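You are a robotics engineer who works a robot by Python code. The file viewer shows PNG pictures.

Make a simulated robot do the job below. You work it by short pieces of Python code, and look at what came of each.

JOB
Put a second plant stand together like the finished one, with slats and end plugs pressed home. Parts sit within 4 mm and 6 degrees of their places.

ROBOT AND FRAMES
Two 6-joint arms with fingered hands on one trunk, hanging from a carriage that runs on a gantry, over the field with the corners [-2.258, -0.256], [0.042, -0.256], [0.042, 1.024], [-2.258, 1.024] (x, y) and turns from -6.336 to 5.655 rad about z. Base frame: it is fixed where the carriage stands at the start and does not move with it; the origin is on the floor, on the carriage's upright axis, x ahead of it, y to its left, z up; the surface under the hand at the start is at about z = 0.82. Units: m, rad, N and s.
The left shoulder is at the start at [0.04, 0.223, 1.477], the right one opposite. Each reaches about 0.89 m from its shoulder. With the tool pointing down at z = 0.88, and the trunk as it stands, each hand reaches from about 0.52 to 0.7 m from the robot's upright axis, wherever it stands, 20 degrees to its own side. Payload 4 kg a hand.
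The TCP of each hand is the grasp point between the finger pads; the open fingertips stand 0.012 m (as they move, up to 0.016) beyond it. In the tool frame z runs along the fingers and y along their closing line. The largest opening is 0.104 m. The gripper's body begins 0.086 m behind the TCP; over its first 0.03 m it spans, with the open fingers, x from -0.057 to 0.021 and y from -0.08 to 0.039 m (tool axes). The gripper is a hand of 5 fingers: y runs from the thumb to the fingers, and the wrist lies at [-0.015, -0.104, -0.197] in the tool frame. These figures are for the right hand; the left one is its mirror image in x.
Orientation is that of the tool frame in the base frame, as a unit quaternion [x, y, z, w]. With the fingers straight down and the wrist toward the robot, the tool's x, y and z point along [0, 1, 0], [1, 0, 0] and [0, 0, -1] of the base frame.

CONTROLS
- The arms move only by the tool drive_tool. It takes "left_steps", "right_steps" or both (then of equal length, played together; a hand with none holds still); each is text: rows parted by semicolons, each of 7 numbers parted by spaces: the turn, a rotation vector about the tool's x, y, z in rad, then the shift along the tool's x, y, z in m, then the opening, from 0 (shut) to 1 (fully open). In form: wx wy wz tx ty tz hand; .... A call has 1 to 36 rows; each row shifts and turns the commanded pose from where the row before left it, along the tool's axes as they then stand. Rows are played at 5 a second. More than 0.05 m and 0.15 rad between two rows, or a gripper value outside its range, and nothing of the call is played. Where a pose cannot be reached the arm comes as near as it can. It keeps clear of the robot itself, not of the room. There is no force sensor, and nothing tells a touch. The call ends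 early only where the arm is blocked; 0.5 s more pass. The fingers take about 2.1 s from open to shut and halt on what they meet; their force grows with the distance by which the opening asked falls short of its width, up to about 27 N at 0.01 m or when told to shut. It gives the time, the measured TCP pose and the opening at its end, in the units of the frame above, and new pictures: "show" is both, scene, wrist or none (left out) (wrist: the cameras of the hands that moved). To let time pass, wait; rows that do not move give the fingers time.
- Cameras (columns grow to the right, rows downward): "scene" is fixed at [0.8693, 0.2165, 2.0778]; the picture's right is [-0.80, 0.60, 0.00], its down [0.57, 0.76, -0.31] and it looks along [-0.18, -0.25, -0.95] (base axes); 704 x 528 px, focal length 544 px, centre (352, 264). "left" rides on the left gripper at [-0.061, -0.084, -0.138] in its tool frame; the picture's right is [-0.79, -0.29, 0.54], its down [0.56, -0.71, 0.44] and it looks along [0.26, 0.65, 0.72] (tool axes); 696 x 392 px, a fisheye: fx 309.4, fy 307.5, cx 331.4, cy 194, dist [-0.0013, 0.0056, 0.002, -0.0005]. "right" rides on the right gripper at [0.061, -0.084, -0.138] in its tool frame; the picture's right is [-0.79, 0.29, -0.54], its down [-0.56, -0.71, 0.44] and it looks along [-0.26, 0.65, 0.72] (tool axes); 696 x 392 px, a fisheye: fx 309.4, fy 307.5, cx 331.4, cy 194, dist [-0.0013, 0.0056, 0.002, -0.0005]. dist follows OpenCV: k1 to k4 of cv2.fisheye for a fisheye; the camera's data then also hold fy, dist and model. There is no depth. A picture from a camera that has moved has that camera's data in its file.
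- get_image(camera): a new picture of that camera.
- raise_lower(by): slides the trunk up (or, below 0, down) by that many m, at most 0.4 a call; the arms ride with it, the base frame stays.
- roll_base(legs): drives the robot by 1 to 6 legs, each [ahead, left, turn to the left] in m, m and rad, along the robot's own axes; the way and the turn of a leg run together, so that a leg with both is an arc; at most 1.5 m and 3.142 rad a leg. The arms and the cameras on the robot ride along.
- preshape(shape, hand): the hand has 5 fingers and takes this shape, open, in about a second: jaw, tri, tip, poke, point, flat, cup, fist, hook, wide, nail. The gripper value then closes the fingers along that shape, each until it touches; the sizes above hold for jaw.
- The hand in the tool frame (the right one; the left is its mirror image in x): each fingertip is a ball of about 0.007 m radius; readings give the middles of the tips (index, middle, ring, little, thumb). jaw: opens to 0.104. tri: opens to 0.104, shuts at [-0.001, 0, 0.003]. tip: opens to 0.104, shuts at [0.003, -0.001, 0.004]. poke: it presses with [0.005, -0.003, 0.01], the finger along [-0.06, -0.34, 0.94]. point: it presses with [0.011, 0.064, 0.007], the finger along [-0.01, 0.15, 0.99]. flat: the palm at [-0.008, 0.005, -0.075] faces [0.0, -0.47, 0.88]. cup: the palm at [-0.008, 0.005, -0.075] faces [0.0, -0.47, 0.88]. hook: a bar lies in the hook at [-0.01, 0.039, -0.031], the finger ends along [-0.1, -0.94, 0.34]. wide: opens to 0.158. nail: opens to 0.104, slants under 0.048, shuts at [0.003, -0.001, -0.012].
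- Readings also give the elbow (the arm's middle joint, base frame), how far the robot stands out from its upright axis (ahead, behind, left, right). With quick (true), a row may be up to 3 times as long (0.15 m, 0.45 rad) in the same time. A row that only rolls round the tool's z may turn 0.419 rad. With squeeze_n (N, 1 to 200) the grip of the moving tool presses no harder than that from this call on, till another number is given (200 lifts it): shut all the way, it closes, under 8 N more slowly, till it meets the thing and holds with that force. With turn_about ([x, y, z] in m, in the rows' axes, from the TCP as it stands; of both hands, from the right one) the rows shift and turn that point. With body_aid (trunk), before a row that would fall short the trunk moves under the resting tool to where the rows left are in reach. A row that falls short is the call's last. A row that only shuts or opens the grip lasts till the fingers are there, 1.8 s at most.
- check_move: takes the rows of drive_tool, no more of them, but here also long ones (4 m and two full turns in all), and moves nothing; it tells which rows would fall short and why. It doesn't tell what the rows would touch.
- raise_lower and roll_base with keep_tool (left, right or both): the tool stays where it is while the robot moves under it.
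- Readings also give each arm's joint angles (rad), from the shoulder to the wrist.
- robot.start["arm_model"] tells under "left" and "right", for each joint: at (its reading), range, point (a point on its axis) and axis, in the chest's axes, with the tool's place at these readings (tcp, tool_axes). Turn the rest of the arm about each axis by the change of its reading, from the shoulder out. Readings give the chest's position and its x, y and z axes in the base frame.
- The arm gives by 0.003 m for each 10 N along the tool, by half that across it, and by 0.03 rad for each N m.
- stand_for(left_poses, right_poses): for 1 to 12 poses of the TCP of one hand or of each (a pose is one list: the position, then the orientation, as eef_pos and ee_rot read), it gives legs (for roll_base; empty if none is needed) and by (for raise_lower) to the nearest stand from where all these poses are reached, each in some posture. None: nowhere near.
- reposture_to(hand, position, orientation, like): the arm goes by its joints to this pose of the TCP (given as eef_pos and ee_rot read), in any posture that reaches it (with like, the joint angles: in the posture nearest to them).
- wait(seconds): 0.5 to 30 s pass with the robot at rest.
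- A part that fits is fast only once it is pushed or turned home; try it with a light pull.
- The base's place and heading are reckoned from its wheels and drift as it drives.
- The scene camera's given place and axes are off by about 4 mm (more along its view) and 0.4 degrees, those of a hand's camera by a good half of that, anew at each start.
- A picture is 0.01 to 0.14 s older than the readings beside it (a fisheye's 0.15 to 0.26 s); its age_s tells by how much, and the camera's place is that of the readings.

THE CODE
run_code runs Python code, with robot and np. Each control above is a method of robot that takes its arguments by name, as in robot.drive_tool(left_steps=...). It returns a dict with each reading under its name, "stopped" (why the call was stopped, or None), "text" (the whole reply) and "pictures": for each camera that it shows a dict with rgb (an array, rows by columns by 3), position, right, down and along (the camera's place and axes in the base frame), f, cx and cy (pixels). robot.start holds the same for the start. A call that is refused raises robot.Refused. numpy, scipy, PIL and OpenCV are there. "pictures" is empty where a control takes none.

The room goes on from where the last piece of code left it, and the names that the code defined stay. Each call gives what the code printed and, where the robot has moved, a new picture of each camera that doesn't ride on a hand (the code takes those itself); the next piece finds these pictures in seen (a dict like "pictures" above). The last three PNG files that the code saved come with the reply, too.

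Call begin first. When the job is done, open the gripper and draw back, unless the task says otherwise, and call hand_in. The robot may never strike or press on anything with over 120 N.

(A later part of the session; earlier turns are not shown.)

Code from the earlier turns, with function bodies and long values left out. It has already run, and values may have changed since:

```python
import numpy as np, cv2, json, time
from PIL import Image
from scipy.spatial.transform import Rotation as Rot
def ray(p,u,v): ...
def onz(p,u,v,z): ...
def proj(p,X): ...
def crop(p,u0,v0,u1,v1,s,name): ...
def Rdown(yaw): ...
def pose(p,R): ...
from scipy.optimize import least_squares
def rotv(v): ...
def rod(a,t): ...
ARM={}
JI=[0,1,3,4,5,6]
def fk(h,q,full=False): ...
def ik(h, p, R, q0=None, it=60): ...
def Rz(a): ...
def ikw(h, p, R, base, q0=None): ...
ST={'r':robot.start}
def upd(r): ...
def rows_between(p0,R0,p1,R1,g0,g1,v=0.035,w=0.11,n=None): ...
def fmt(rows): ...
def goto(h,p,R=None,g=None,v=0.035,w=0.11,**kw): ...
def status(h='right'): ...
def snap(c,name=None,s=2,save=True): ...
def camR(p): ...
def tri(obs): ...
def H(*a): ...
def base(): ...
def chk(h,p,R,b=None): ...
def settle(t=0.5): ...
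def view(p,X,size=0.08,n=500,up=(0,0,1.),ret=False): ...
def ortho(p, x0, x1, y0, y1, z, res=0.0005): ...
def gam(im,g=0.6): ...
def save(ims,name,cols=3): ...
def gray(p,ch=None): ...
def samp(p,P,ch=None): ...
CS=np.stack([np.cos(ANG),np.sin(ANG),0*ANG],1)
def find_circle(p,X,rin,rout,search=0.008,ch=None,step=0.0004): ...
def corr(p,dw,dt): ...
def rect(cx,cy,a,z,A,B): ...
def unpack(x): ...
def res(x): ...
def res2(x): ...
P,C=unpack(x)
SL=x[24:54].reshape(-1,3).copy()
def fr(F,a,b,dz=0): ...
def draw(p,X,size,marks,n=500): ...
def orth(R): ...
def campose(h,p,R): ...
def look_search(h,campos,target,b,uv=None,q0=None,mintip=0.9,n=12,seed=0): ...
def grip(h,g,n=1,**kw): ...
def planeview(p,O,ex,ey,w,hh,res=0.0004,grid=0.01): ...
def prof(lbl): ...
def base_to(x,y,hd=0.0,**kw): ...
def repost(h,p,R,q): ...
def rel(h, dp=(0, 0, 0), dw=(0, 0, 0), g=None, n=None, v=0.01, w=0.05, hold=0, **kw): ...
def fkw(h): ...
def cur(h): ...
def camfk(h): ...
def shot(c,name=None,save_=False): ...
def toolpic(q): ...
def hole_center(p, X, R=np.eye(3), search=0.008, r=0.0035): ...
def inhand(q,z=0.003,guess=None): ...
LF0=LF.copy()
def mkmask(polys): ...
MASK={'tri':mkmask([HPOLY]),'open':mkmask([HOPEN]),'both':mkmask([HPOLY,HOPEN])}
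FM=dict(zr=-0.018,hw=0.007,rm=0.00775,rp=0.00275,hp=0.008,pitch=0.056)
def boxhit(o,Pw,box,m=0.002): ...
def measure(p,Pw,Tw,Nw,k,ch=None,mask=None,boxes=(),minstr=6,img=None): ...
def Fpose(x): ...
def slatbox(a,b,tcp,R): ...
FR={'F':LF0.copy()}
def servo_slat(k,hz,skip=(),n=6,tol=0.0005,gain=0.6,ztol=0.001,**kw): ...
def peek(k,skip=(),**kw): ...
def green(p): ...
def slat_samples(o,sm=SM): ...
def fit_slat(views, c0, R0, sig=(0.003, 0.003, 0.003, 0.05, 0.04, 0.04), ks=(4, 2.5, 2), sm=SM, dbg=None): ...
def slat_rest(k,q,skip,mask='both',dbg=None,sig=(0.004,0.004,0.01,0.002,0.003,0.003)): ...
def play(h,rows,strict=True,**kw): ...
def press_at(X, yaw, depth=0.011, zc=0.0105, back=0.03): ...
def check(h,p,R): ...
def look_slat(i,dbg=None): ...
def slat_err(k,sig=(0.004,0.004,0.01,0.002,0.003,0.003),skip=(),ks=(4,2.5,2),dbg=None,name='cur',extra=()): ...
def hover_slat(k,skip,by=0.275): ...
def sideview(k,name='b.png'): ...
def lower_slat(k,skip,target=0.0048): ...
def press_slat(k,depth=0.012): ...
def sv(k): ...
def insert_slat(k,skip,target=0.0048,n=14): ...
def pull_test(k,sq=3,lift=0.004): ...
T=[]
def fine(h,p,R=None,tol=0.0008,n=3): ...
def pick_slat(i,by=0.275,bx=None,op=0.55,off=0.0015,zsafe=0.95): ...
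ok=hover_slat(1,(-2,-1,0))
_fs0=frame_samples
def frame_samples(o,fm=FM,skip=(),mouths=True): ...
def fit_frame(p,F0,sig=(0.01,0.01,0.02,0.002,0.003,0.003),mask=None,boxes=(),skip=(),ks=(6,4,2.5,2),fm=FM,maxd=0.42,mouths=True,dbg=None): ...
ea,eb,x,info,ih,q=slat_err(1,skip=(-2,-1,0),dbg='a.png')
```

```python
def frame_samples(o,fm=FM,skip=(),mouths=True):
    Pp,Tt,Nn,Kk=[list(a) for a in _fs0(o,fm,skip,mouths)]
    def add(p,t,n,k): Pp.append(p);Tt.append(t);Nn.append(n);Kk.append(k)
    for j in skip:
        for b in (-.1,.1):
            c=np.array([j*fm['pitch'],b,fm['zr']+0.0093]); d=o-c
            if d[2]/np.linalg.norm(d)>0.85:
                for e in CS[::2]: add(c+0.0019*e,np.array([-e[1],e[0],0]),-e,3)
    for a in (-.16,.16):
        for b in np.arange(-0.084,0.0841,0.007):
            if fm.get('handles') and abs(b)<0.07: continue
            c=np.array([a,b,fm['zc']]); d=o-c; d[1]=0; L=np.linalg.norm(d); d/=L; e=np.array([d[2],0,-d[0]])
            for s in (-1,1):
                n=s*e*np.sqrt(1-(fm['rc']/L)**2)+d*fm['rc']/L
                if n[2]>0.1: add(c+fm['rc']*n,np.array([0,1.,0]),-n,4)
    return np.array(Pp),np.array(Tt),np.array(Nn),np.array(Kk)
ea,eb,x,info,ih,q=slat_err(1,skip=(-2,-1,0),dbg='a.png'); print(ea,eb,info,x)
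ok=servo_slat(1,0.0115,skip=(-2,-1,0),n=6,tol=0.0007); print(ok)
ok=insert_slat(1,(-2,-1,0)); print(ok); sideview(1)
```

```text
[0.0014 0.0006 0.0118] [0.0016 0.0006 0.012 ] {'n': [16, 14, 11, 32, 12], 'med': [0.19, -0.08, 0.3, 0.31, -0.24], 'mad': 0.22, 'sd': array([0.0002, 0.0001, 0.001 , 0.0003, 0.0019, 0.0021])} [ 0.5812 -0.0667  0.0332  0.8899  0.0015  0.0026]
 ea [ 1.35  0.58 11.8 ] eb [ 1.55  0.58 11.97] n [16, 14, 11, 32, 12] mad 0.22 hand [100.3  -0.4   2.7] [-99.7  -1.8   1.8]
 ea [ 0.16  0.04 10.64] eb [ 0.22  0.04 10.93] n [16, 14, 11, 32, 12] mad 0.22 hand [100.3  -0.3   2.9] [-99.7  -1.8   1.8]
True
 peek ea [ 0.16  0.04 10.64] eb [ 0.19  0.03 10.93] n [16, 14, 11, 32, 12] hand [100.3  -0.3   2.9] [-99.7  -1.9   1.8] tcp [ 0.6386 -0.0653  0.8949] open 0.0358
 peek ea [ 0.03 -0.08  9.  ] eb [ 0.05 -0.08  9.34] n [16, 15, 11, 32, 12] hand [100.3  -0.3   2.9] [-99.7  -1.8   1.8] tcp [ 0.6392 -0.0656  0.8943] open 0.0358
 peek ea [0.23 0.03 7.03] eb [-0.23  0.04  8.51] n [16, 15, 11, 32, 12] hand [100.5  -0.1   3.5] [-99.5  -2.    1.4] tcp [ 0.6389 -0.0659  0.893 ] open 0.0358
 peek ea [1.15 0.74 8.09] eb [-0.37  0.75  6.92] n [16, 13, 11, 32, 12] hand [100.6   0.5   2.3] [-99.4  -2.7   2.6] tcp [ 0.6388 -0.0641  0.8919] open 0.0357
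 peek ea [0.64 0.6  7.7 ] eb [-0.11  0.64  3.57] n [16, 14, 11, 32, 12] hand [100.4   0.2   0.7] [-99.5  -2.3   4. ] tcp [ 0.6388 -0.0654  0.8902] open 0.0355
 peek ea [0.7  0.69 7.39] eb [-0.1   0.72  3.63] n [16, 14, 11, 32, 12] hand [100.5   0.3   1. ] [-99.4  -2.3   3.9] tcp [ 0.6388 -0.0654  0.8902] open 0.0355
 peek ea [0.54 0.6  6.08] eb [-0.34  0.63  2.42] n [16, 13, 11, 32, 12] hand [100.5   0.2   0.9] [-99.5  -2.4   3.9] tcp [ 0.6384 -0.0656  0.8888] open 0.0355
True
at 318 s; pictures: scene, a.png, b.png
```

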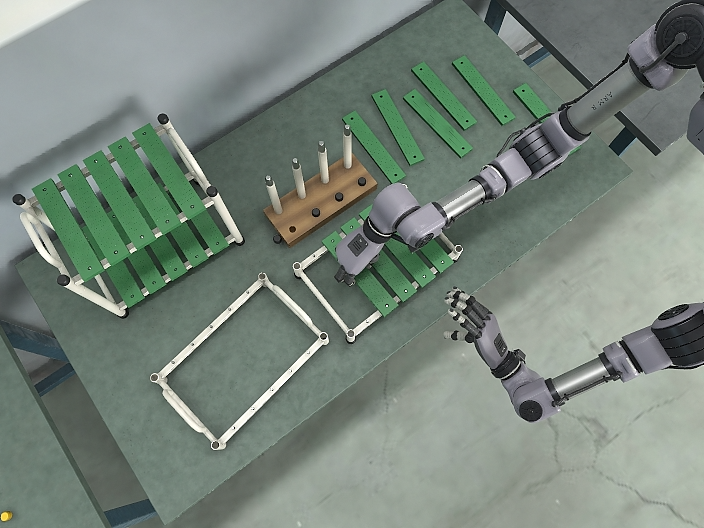

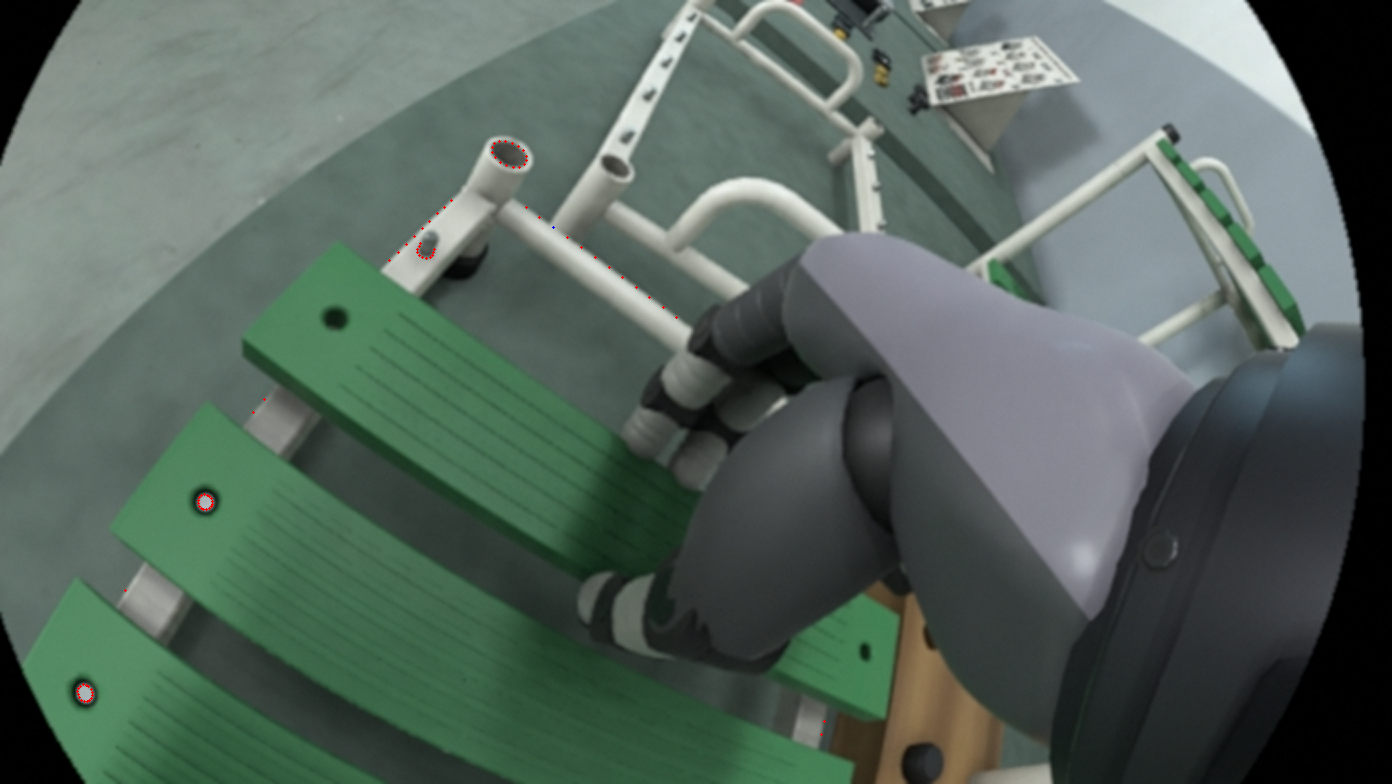

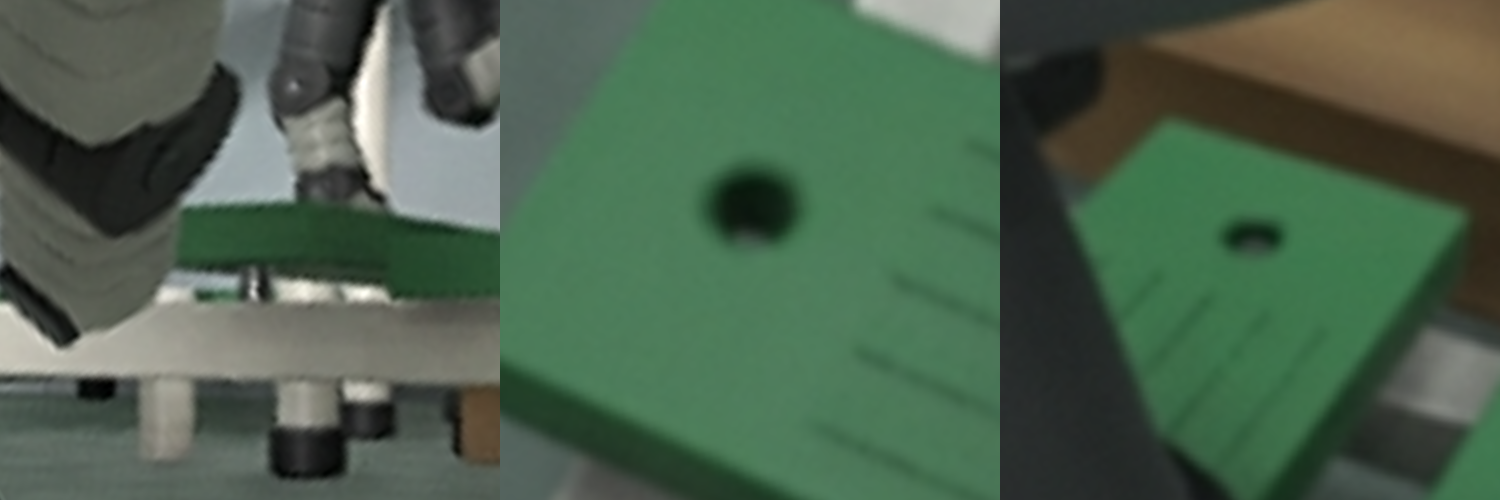

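```python
def release_and_press(k,skip):
    grip('right',0.43); rel('right',(0,0,0.03),v=0.008); settle()
    q=shot('right','rest'); A,B=slat_rest(k,q,tuple(skip)+(k,))
    if max(A[2],B[2])>0.004: print('not down'); return False
    press_slat(k); F=FR['F']; X=fr(F,k*0.056,0); goto('right',(X[0],X[1],F[3]+0.065),Rdown(F[2])); return True
ok=release_and_press(1,(-2,-1,0)); assert ok
ok=pick_slat(5); assert ok
ok=hover_slat(2,(-2,-1,0,1)); print(ok)
if ok: ok=insert_slat(2,(-2,-1,0,1)); print(ok)
sideview(2)
```

```text
rest 1 [-0.09  0.24  2.12] [-0.24  0.24  1.74] [16, 17, 11, 48, 12] [[(27, -0.56), (71, -0.02), (38, 0.02), (8, -0.4)]]
 pressed [array([ 0.9, -2.3, 11. ]), array([ 2.3, -1.8, 11.8])]
 slat 5 at [-0.0286 -0.1256  0.8311] yaw -0.0619 vs [-0.0005 -0.0012  0.0003] 0.0012 [[(16, -0.28), (65, 0.03), (23, -0.03), (3, -1.37)]]
 at [0.0004 0.0011 0.8333]
 held [97.2 -2.1  2.3] [-102.8   -1.4    2.3] open 0.0353 score 108 87
goto off by [0.0023 0.0035 0.0007] 0.00707570609970976
 frame shift [ 0.0001 -0.0007 -0.0006 -0.0001] [11, 13, 0, 32, 0] 0.24
 ea [ 1.26  1.58 33.09] eb [ 0.52  1.63 37.45] n [11, 13, 0, 32, 0] mad 0.23 hand [98.  -0.4  5.4] [-101.9   -2.     1.4]
 ea [-0.31 -0.48 17.88] eb [-0.56 -0.48 16.4 ] n [16, 8, 0, 32, 11] mad 0.23 hand [98.1 -1.   4.1] [-101.9   -2.3    3.4]
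 ea [-0.34 -0.5  17.9 ] eb [-0.56 -0.49 16.37] n [16, 8, 0, 32, 11] mad 0.24 hand [98.1 -1.1  4.1] [-101.9   -2.2    3.4]
 ea [-0.03 -1.03 11.6 ] eb [-0.3  -1.03 11.75] n [16, 6, 0, 32, 11] mad 0.26 hand [98.1 -1.   4.1] [-101.9   -2.3    3.3]
 ea [-0.18 -1.13 11.72] eb [-0.27 -1.14 11.65] n [16, 6, 0, 32, 11] mad 0.27 hand [98.  -1.1  3.9] [-102.    -2.2    3.3]
 ea [ 0.44 -0.31 12.29] eb [ 0.14 -0.31 12.31] n [16, 7, 0, 32, 11] mad 0.28 hand [98.1 -1.   4.1] [-101.9   -2.3    3.3]
True
 peek ea [ 0.32 -0.35 12.46] eb [ 0.17 -0.35 12.26] n [16, 7, 0, 32, 11] hand [98.  -1.1  3.9] [-102.    -2.3    3.3] tcp [ 0.6962 -0.0615  0.8986] open 0.0347
 peek ea [ 0.28 -0.2  11.23] eb [ 0.2  -0.2  10.91] n [16, 7, 0, 32, 11] hand [98.  -1.2  3.8] [-102.    -2.2    3.3] tcp [ 0.6957 -0.0619  0.8969] open 0.0347
 peek ea [ 0.01 -0.06  9.33] eb [-0.12 -0.06  9.13] n [16, 6, 0, 32, 11] hand [98.  -1.1  3.8] [-102.    -2.2    3.3] tcp [ 0.6958 -0.0621  0.8957] open 0.0347
 peek ea [0.04 0.07 7.85] eb [-0.31  0.07  7.71] n [16, 6, 0, 32, 11] hand [98.1 -1.   4.1] [-101.9   -2.3    3.4] tcp [ 0.6957 -0.0609  0.894 ] open 0.0347
 peek ea [-0.14  0.57  6.24] eb [-0.69  0.57  5.61] n [16, 5, 0, 32, 11] hand [98.1 -0.6  4. ] [-101.9   -2.1    3.8] tcp [ 0.6953 -0.0612  0.8922] open 0.0348
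 peek ea [0.1  0.36 5.1 ] eb [-0.51  0.37  3.1 ] n [16, 5, 0, 32, 11] hand [98.2 -0.5  3.4] [-101.8   -2.2    4.5] tcp [ 0.6954 -0.0614  0.8902] open 0.0348
True
at 369 s; pictures: scene, a.png, b.png
```

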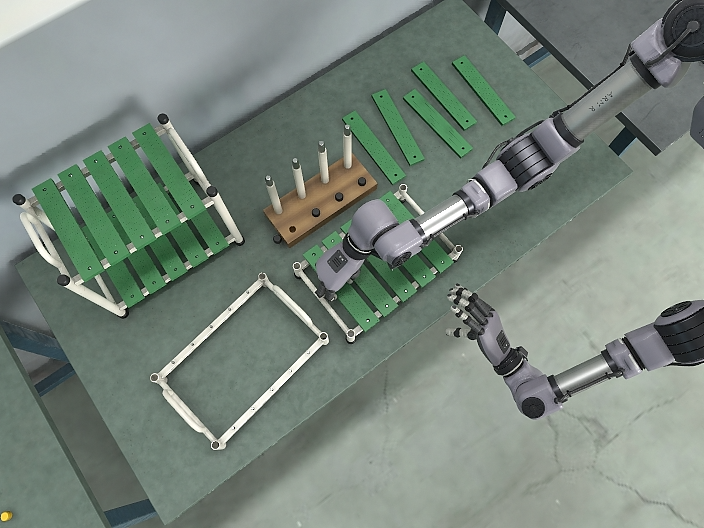

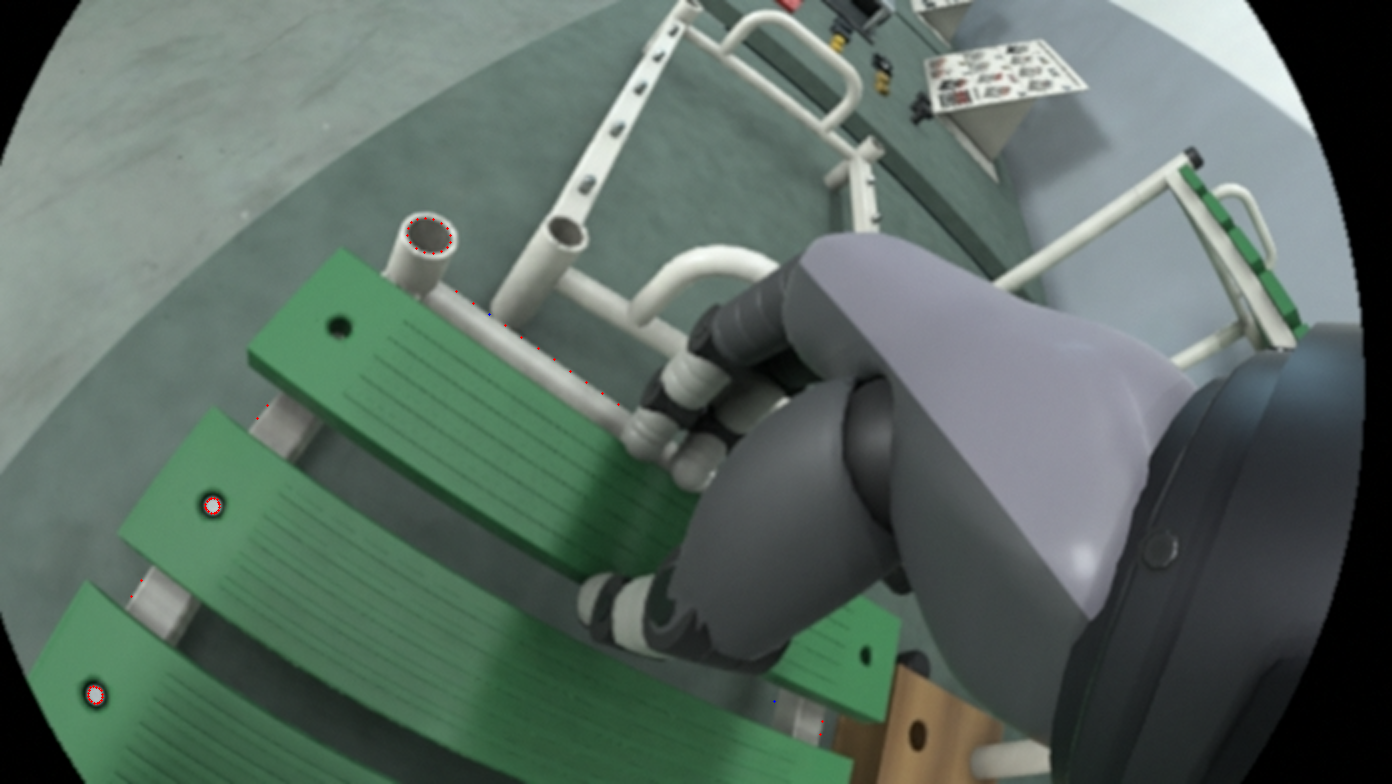

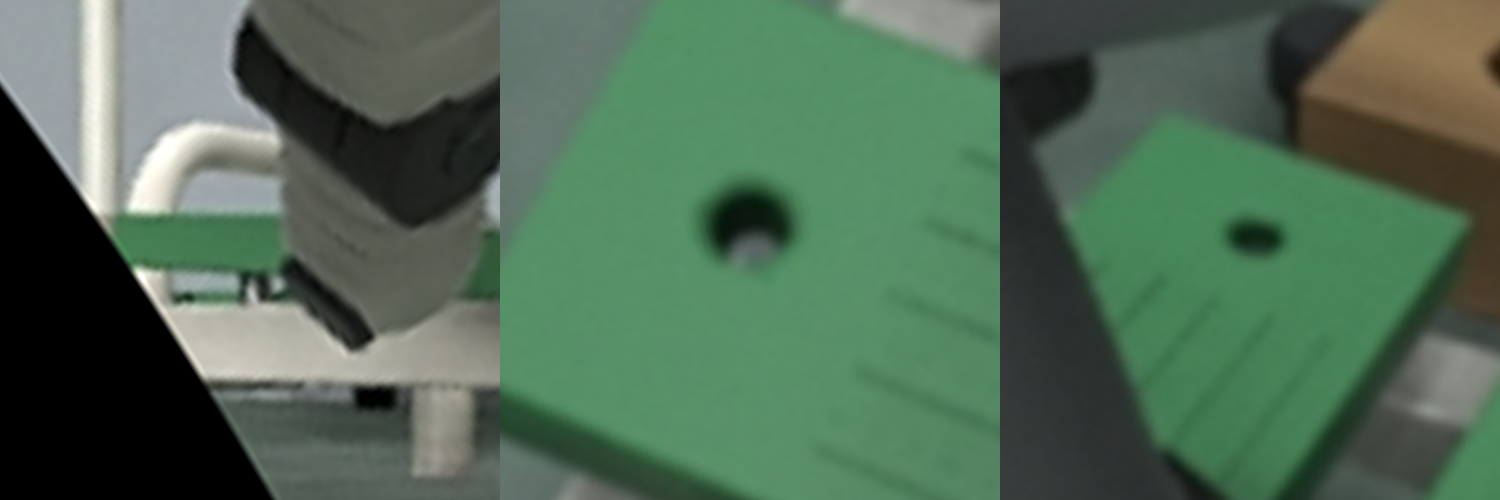

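```python
F=FR['F']; X=fr(F,0.112,-0.087,-0.008); print(chk('right',X,Rdown(F[2])))
ok=release_and_press(2,(-2,-1,0,1)); print(ok)
goto('right',(0.62,-0.10,1.0),Rdown(0),g=1.0); settle(); q=shot('right','top',True)
```

```text
err 0.0000 marg 0.66 sv 0.051 q [ 0.71  0.27  0.    0.7   0.41 -0.81 -0.34] elbow [ 0.314 -0.04   1.166] wrist [ 0.594 -0.168  1.08 ]
 rest 2 [-0.23  0.19  2.02] [-0.8   0.2   1.83] [16, 4, 0, 48, 12] [[(32, -0.81), (72, -0.01), (38, 0.05), (18, -0.29)]]
goto off by [-0.0004 -0.0023 -0.0024] 0.004670207651999936
 pressed [array([ 2.8,  0.6, 10.8]), array([ 3.7, -0.6, 11.3])]
True
goto off by [ 0.0011  0.0021 -0.002 ] 0.010106602460855907
at 388 s; pictures: scene, top.png
```

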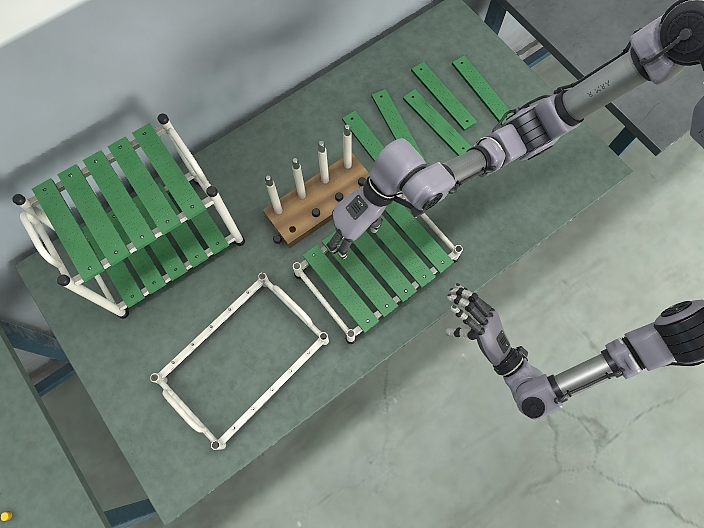

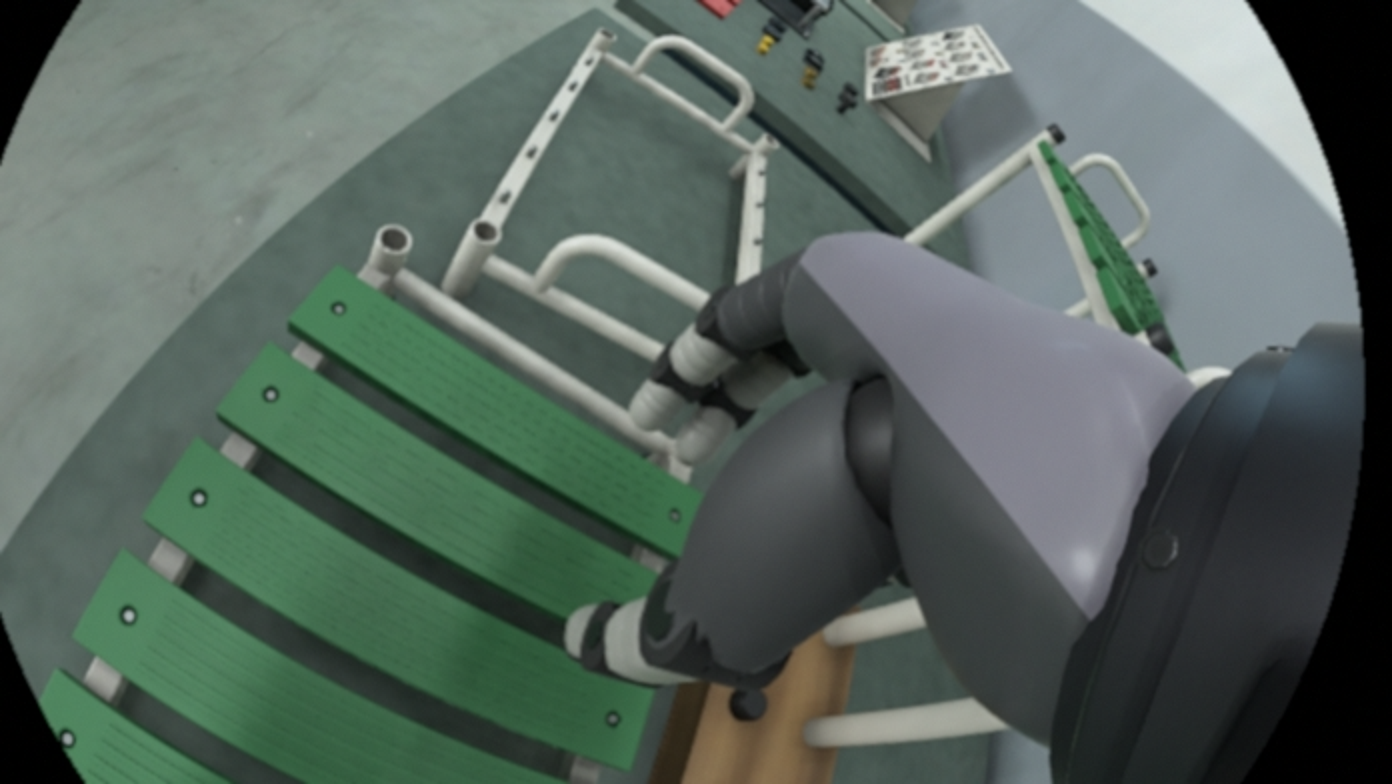

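```python
F=FR['F']; X=fr(F,0.112,0,-0.018+0.0102); ALL=(-2,-1,0,1,2)
goto('right',X+[0.001,0,0.03],Rdown(F[2]),g=0.43); settle(); fine('right',X+[0.001,0,0.02],Rdown(F[2]))
rel('right',(0,0,X[2]+0.003-cur('right')[0][2]),v=0.005); settle(); print(cur('right')[0]-X)
grip('right',0.0,squeeze_n=12); settle(); print(ST['r']['right_opening'])
def both():
    q=shot('right','cur'); boxes=[(fr(F,j*0.056,0,-0.013),Rz(F[2]),(0.021,0.116,0.0055)) for j in ALL]
    x,info=fit_frame(q,F,sig=(0.004,0.004,0.01,0.004,0.02,0.02),mask=MASK['both'],boxes=boxes,skip=ALL,ks=(6,4,2.5,2)); c,R=Fpose(x)
    print('tcp',cur('right')[0]-X,'frame end rise',(c+R@[0.16,0.1,0]-fr(F,0.16,0.1))[2].round(4),'open',ST['r']['right_opening'])
    return [view(q,q['tcp']+q['R']@[0.1,0.015,0.004],0.09,450),view(shot('left'),fr(F,0.05,0.1,-0.02),0.12,450)]
T=both()
rel('right',(0,0,0.005),n=3); settle(); T+=both()
rel('right',(0,0,-0.005),n=3); settle(); T+=both()
grip('right',0.43); rel('right',(0,0,0.03),v=0.008); settle()
save(T[0::2]+T[1::2],'b.png',3)
```

```text
goto off by [0.0023 0.0005 0.0025] 0.006937824741830151
[ 0.0036 -0.0014  0.0052]
0.0374
tcp [ 0.0033 -0.0012  0.0049] frame end rise 0.0006 open 0.0374
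tcp [ 0.0024 -0.0008  0.0093] frame end rise -0.0005 open 0.0291
tcp [ 0.003  -0.0007  0.0082] frame end rise -0.0009 open 0.0303
at 403 s; pictures: scene, b.png
```

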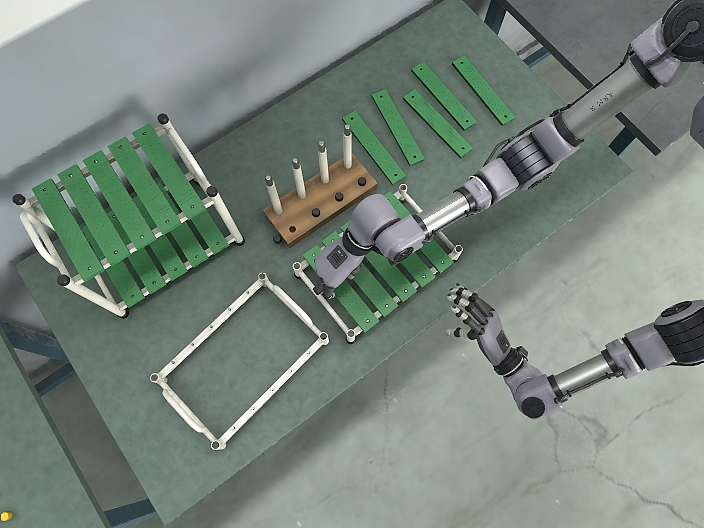

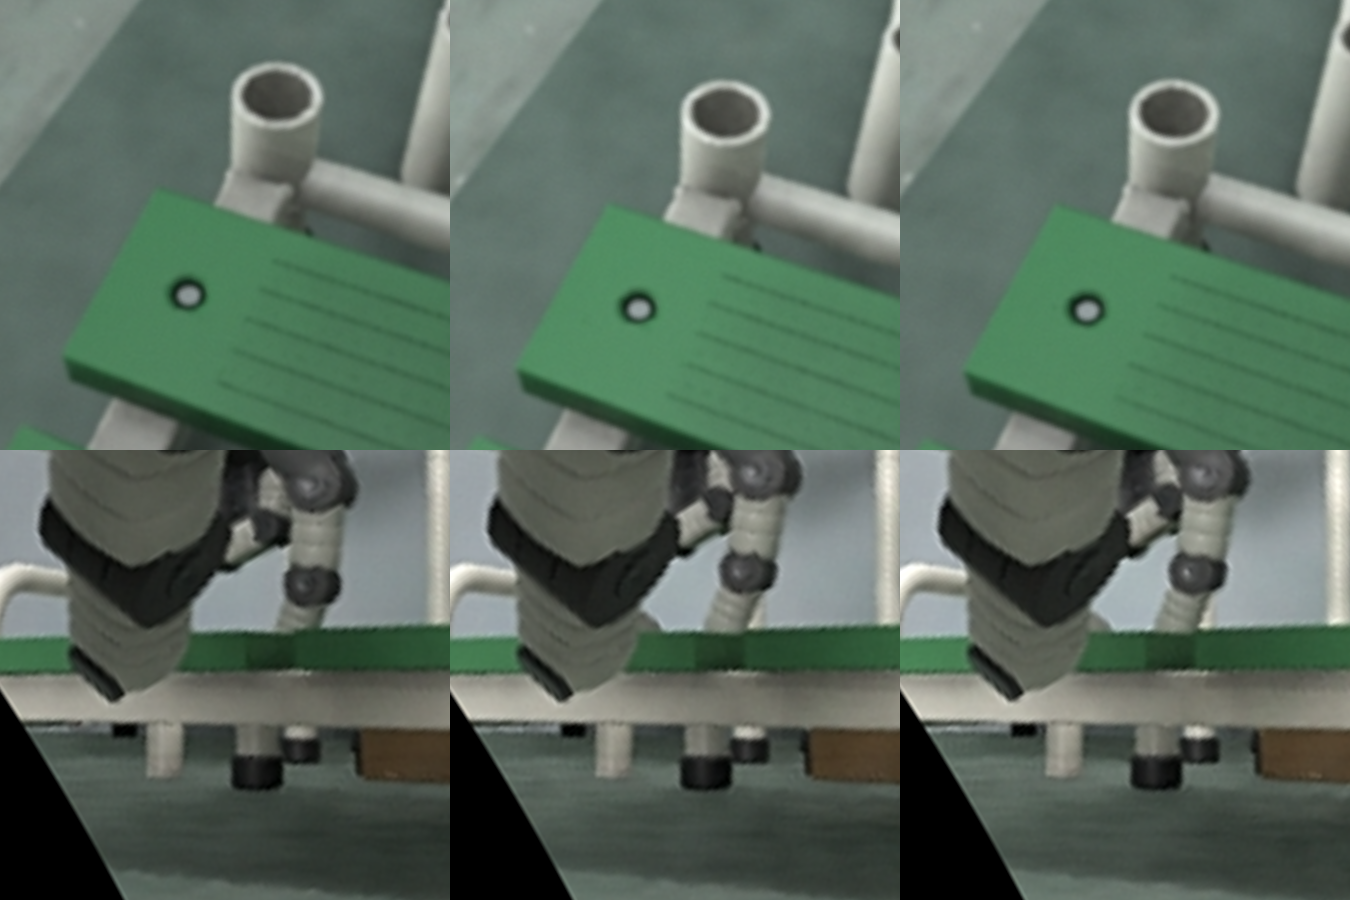

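```python
goto('right',(0.56,-0.10,1.0),Rdown(0)); settle()
q=shot('right','cur'); boxes=[(fr(F,j*0.056,0,-0.013),Rz(F[2]),(0.021,0.116,0.0055)) for j in ALL]
x,info=fit_frame(q,F,mask=MASK['both'],boxes=boxes,skip=ALL); print(x[:4]-F,info); FR['F']=F=x[:4].copy()
def solve_arm(h,fun,b,n=10,seed=0,q0=None,marg=0.2):
    rng=np.random.default_rng(seed); m=ARM[h]; Rb=Rz(b[2]); c=np.array([b[0],b[1],b[3]])
    q0=np.array(ST['r'][h+'_joint angles'] if q0 is None else q0)
    def f(v):
        q=np.zeros(7); q[JI]=v; p,R=fk(h,q); return np.r_[fun(Rb@p+c,Rb@R),(v-q0[JI])*0.3]
    out=[]
    for i in range(n):
        lo,hi=m['rng'][JI,0]+marg,m['rng'][JI,1]-marg; lo[2]=0.4; lo[1]=-0.18
        v0=np.clip(q0[JI]+rng.normal(0,0.4,6)*(i>0),lo+1e-3,hi-1e-3)
        s=least_squares(f,v0,bounds=(lo,hi)); q=np.zeros(7); q[JI]=s.x; p,R=fk(h,q); out.append((s.cost,q,Rb@p+c,Rb@R))
    out.sort(key=lambda t:t[0]); return out[0]
TH=np.array([0,-0.059,0.002]); THD=np.array([0,-0.27,0.96])
for by in (0.275,0.2,0.15):
    b=list(base()); b[1]=by
    for k in (-2,0,2):
        X=fr(F,k*0.056,0.117,-0.018-0.0095)
        fun=lambda p,R: np.r_[(p+R@TH-X)/0.001,((R@THD)[2]+0.1)/0.05,(R@THD)[0]/0.5,(R[2,1]-1)/0.5]
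        c,qq,p,R=solve_arm('left',fun,b); print(by,k,round(c,2),qq,'thumbdir',R@THD,'y',R[:,1],'cam',campose('left',p,R)['position'])
```

```text
[ 0.0008 -0.001  -0.0013  0.0001] {'n': [28, 5, 0, 48, 25], 'med': [0.39, -0.06, None, -0.18, -0.02], 'mad': 0.16, 'sd': array([0.0002, 0.0002, 0.0012, 0.0003, 0.0023, 0.0018])}
0.275 -2 5206.05 [ 0.4408 -0.18    0.      0.4     2.1788 -1.2765 -1.7383] thumbdir [-0.0657 -0.9489 -0.2997] y [0.6985 0.0101 0.7156] cam [0.3853 0.2747 0.9082]
0.275 0 6144.81 [ 0.5635 -0.18    0.      0.4     2.1925 -1.0046 -1.7323] thumbdir [ 0.058  -0.8993 -0.427 ] y [0.7341 0.0253 0.6786] cam [0.4652 0.2627 0.9455]
0.275 2 9486.2 [ 0.6633 -0.18    0.      0.4     2.2625 -0.7057 -1.7311] thumbdir [ 0.1878 -0.8332 -0.5147] y [0.788  0.1299 0.6018] cam [0.5374 0.2545 0.9847]
0.2 -2 377.49 [ 0.439  -0.18    0.      0.4     2.1841 -1.2384 -1.7075] thumbdir [-0.0685 -0.9491 -0.2984] y [0.7334 0.0179 0.6795] cam [0.3884 0.1989 0.9091]
0.2 0 792.6 [ 0.5611 -0.18    0.      0.4     2.2168 -0.8872 -1.6947] thumbdir [ 0.0769 -0.8877 -0.4478] y [0.7993 0.0725 0.5965] cam [0.4762 0.185  0.9453]
0.2 2 2709.6 [ 0.6619 -0.18    0.      0.4     2.3544 -0.51   -1.7095] thumbdir [ 0.2235 -0.8088 -0.5389] y [0.8479 0.2605 0.4617] cam [0.5586 0.1786 0.9863]
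0.15 -2 0.63 [ 0.3169 -0.1669  0.      0.4     2.555  -1.2143 -1.7533] thumbdir [ 0.1786 -0.9749 -0.1101] y [0.7787 0.3618 0.5125] cam [0.3624 0.1531 0.8987]
0.15 0 2.49 [ 0.5009 -0.18    0.      0.4     2.414  -0.574  -1.2074] thumbdir [ 0.1536 -0.9774 -0.1247] y [ 0.9049  0.4237 -0.0415] cam [0.505  0.1577 0.9445]
0.15 2 589.64 [ 0.6573 -0.18    0.      0.4     2.5471 -0.2561 -1.6608] thumbdir [ 0.2604 -0.815  -0.5123] y [0.8548 0.4795 0.1987] cam [0.5878 0.1351 0.9913]
at 404 s; pictures: scene
```

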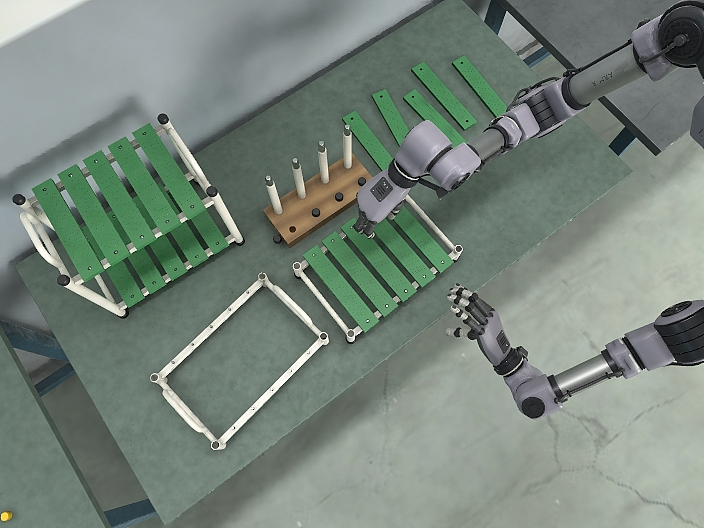

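```python
goto('right',(0.50,-0.06,1.13),Rdown(0))
b=list(base()); bnew=[b[0],0.10,0.0,b[3]-0.06]
def thumb_pose(k,b,dy=0.0,dz=0.0,q0=None):
    X=fr(F,k*0.056,0.117+dy,-0.018-0.0105+dz)
    fun=lambda p,R: np.r_[(p+R@TH-X)/0.001,((R@THD)[2]+0.05)/0.05,(R@THD)[0]/0.5,(R[2,1]-0.8)/0.3]
    return solve_arm('left',fun,b,q0=q0)
HP=np.array([[0,-0.059,0.002],[0,-0.04,-0.05],[0,-0.03,-0.09],[-0.011,0.057,0.003],[0.031,0.059,0],[0.055,0.056,-0.018],[0.05,0.03,-0.08],[0.05,-0.03,-0.11],[-0.061,-0.084,-0.138],[0.015,-0.104,-0.197]])
for k in (-2,-1,0):
    c,qq,p,R=thumb_pose(k,bnew); print(k,round(c,2),qq,'thumbdir',R@THD,'y',R[:,1]); print(np.round(p+HP@R.T,3).T)
c,qq,p,R=thumb_pose(-1,bnew)
ppre=p+[0,0.06+(b[1]-bnew[1]),0.06+0.02]
print(chk('left',ppre,R)); print(check('left',ppre,R))
```

```text
-2 0.06 [ 0.4347 -0.0718  0.      0.4     2.4152 -1.6194 -1.7354] thumbdir [ 0.0015 -0.996  -0.05  ] y [0.5378 0.2312 0.8108]
[[0.468 0.47  0.469 0.521 0.557 0.572 0.545 0.508 0.382 0.426]
 [0.046 0.1   0.142 0.071 0.076 0.093 0.147 0.163 0.174 0.229]
 [0.862 0.868 0.87  0.963 0.94  0.921 0.892 0.838 0.851 0.782]]
-1 0.19 [ 0.4453 -0.0808  0.      0.4     2.5545 -1.3907 -1.7371] thumbdir [ 0.1714 -0.9809 -0.0549] y [0.6245 0.3452 0.7006]
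[[0.524 0.517 0.509 0.589 0.618 0.627 0.585 0.537 0.416 0.436]
 [0.047 0.102 0.142 0.085 0.095 0.114 0.162 0.169 0.158 0.218]
 [0.862 0.868 0.87  0.951 0.923 0.902 0.878 0.832 0.868 0.792]]
0 0.75 [ 0.4796 -0.097   0.      0.4     2.6623 -1.1145 -1.6695] thumbdir [ 0.2721 -0.9571 -0.0661] y [0.7287 0.4538 0.5129]
[[0.58  0.568 0.556 0.659 0.68  0.68  0.629 0.57  0.464 0.457]
 [0.049 0.103 0.142 0.099 0.11  0.129 0.171 0.169 0.148 0.205]
 [0.862 0.868 0.87  0.931 0.896 0.873 0.859 0.826 0.891 0.811]]
err 0.2064 marg 0.00 sv 0.027 q [ 0.88  0.01  0.    0.03  2.55 -1.87 -1.94] elbow [0.359 0.502 1.202] wrist [0.564 0.454 0.962]
left hand would fall short: row 2, 4 (row 2: the arm is stretched; short by 0.006 m and 0.052 rad; another posture of the arm reaches the last pose; with body_aid the robot looks for a place from which the rows are in reach)
at 406 s; pictures: scene
```

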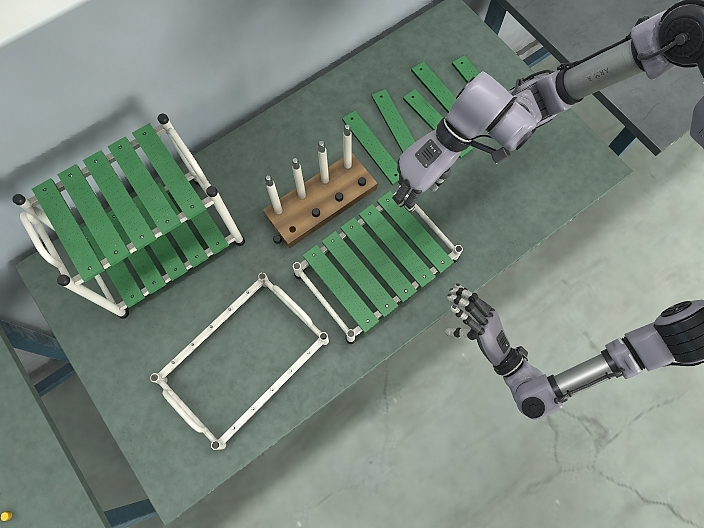

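```python
b=list(base()); bnew=[b[0],0.10,0.0,b[3]-0.10]
def thumb_pose(k,b,dy=0.0,dz=0.0,q0=None):
    X=fr(F,k*0.056,0.117+dy,-0.018-0.0105+dz)
    fun=lambda p,R: np.r_[(p+R@TH-X)/0.001,((R@THD)[2]+0.2)/0.05,(R@THD)[0]/0.5,(R[2,1]-0.8)/0.3]
    return solve_arm('left',fun,b,q0=q0)
for k in (-2,-1,0):
    c,qq,p,R=thumb_pose(k,bnew); print(k,round(c,2),qq,'thumbdir',R@THD,'y',R[:,1]); print(np.round(p+HP@R.T,3).T)
c,qq,p,R=thumb_pose(-1,bnew); LT=(p,R)
ppre=p+[0,0.06+(b[1]-bnew[1]),0.10+0.01]
print(chk('left',ppre,R)); t=check('left',ppre,R); print(t)
t2=check('right',(0.52,-0.04,1.2),Rdown(0)); print(t2)
```

```text
-2 0.12 [ 0.1212 -0.0892  0.      1.2053  2.1924 -1.2279 -1.3938] thumbdir [-0.0078 -0.977  -0.1996] y [0.5533 0.1031 0.8266]
[[0.468 0.471 0.47  0.523 0.558 0.574 0.546 0.508 0.383 0.426]
 [0.046 0.099 0.139 0.055 0.063 0.083 0.141 0.165 0.175 0.239]
 [0.862 0.877 0.884 0.964 0.942 0.926 0.906 0.855 0.872 0.812]]
-1 0.09 [ 0.3391 -0.0718  0.      0.9003  2.238  -1.2773 -1.4676] thumbdir [-0.0124 -0.977  -0.1996] y [0.5552 0.1006 0.8256]
[[0.524 0.527 0.527 0.579 0.614 0.63  0.602 0.565 0.44  0.483]
 [0.047 0.101 0.141 0.057 0.064 0.084 0.143 0.166 0.177 0.241]
 [0.862 0.877 0.884 0.964 0.942 0.926 0.906 0.855 0.873 0.812]]
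0 0.07 [ 0.6246 -0.0605  0.      0.4     2.3357 -1.3366 -1.6401] thumbdir [ 0.0414 -0.976  -0.2006] y [0.5917 0.1385 0.7942]
[[0.58  0.58  0.578 0.64  0.673 0.686 0.654 0.612 0.488 0.523]
 [0.049 0.103 0.143 0.062 0.072 0.093 0.149 0.17  0.173 0.24 ]
 [0.862 0.877 0.884 0.961 0.937 0.92  0.901 0.853 0.877 0.815]]
err 0.0000 marg 0.43 sv 0.059 q [ 0.3   0.03  0.    1.01  2.29 -1.28 -1.37] elbow [0.204 0.51  1.078] wrist [0.482 0.477 0.921]
every row is in reach
right hand would fall short: row 3 (row 3: joint 5 at its end (1 is at the shoulder); short by 0.018 m and 0.0 rad; another posture of the arm reaches the last pose; with body_aid the robot looks for a place from which the rows are in reach)
at 406 s; pictures: scene
```

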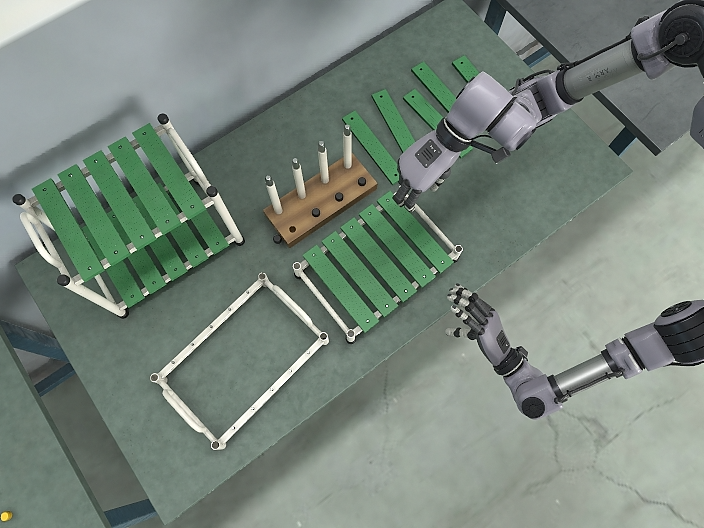

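```python
goto('right',(0.52,-0.01,1.15),Rdown(0))
goto('left',ppre,R)
base_to(0.04,0.10); upd(robot.raise_lower(by=-0.10)); settle(); status(); status('left')
q=shot('right','cur'); boxes=[(fr(F,j*0.056,0,-0.013),Rz(F[2]),(0.021,0.116,0.0055)) for j in ALL]
x,info=fit_frame(q,F,mask=MASK['both'],boxes=boxes,skip=ALL,maxd=0.5); print(x[:4]-F,info); FR['F']=F=x[:4].copy()
p,R=LT; X=fr(F,-0.056,0.117,-0.0285); p=X-R@TH
goto('left',p+[0,0.02,-0.002],R,v=0.015); settle(); fine('left',p+[0,0.02,-0.002],R)
ql=shot('left','cl',True); q=shot('right','cur',True); print(ST['r']['left_fingertips'][4], cur('left')[0]+cur('left')[1]@TH, X)
```

```text
t 413.4 right [ 0.5228 -0.1793  1.0476] z [ 0.0049  0.0056 -1.    ] y [ 1.     -0.0021  0.0049] open 0.0453 q [0.375, 0.096, 0.0, 2.246, 0.103, -1.967, 0.072] base [0.0379, 0.1049, 0.005] chest [0.0398, 0.1066, 1.2973]
t 413.4 left [0.5609 0.1222 0.9222] z [ 0.1399 -0.9899  0.0248] y [0.5529 0.0989 0.8274] open 0.1035 q [0.295, 0.035, 0.0, 1.018, 2.295, -1.283, -1.367] base [0.0379, 0.1049, 0.005] chest [0.0398, 0.1066, 1.2973]
[-0.0006  0.0008 -0.0006 -0.0004] {'n': [56, 5, 0, 76, 25], 'med': [0.33, -0.01, None, -0.29, 0.04], 'mad': 0.23, 'sd': array([0.0001, 0.0001, 0.0007, 0.0002, 0.002 , 0.0011])}
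[0.0001, -0.0591, 0.002] [0.5233 0.0676 0.8605] [0.5232 0.0482 0.8619]
at 418 s; pictures: scene, cl.png, cur.png
```

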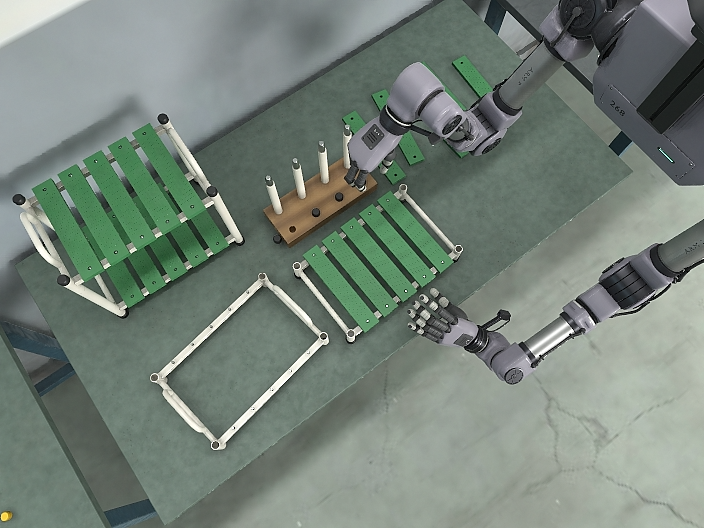

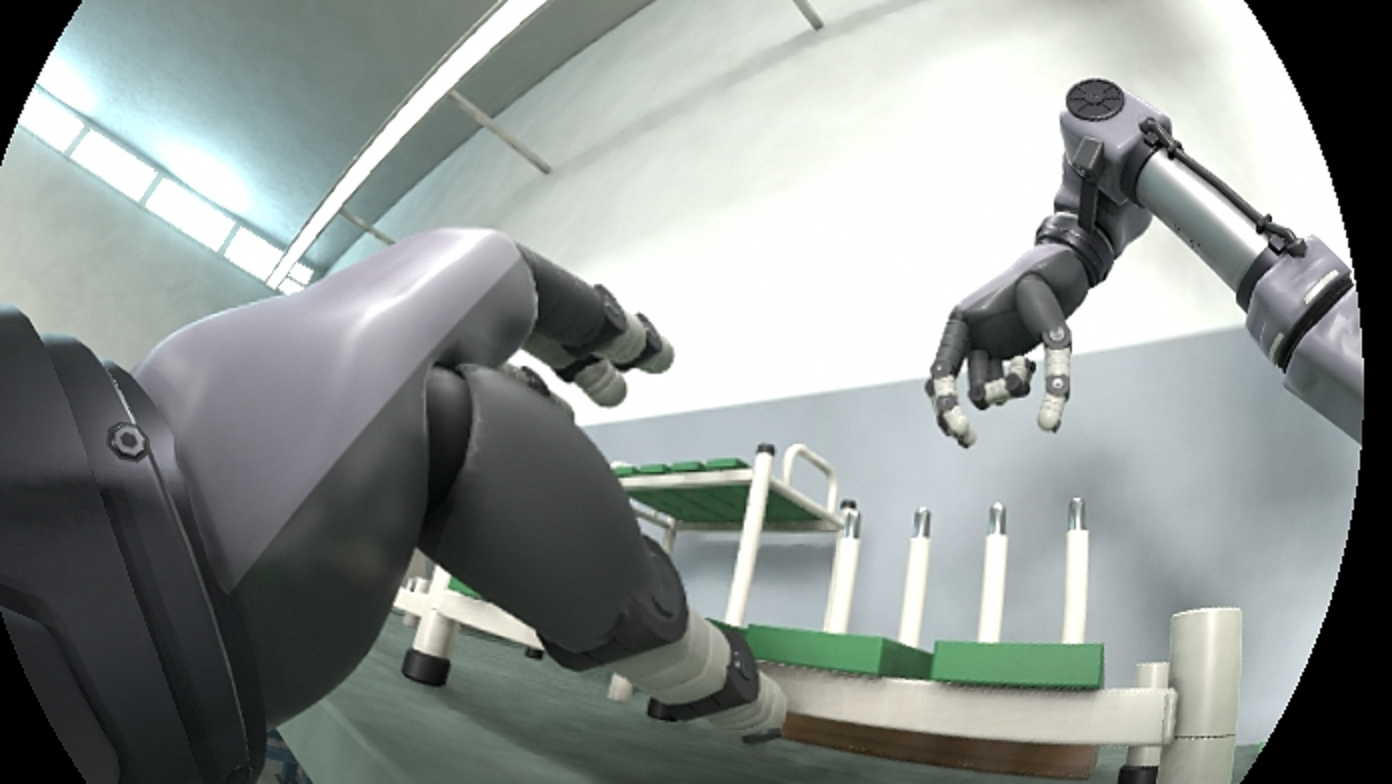

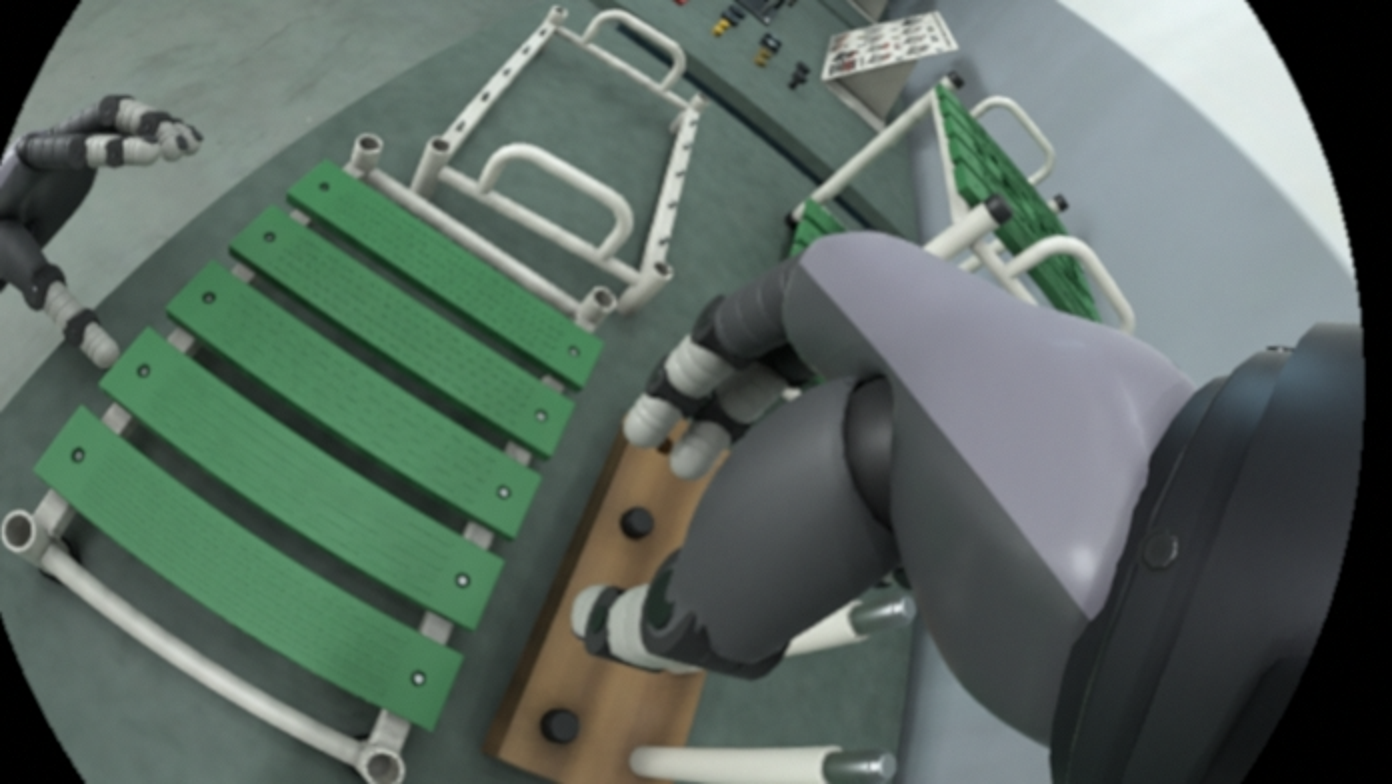

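```python
def thumb_test(k,R,lift=0.009):
    X=fr(F,k*0.056,0.1165,-0.0285); p=X-R@TH; T=[]
    def pic(): T.append(view(shot('left'),fr(F,k*0.056-0.03,0.1,-0.03),0.13,460))
    goto('left',p+[0,0.02,-0.002],R,v=0.015); settle(); fine('left',p+[0,0.02,-0.002],R)
    rel('left',(0,-0.0195,0),v=0.005); settle(); pic(); z0=cur('left')[0][2]
    for d in (lift*0.6,lift*0.4):
        rel('left',(0,0,d),v=0.002); settle(); pic(); print(k,'rose',round((cur('left')[0][2]-z0)*1000,1),ST['r']['left_fingertips'][4])
    rel('left',(0,0,-lift),v=0.002); rel('left',(0,0.02,0),v=0.007); settle()
    return T
T=thumb_test(-1,LT[1]); save(T,'b.png',3)
```

```text
-1 rose 7.1 [0.0003, -0.06, 0.0009]
-1 rose 9.4 [0.0011, -0.062, 0.0004]
at 427 s; pictures: scene, b.png
```

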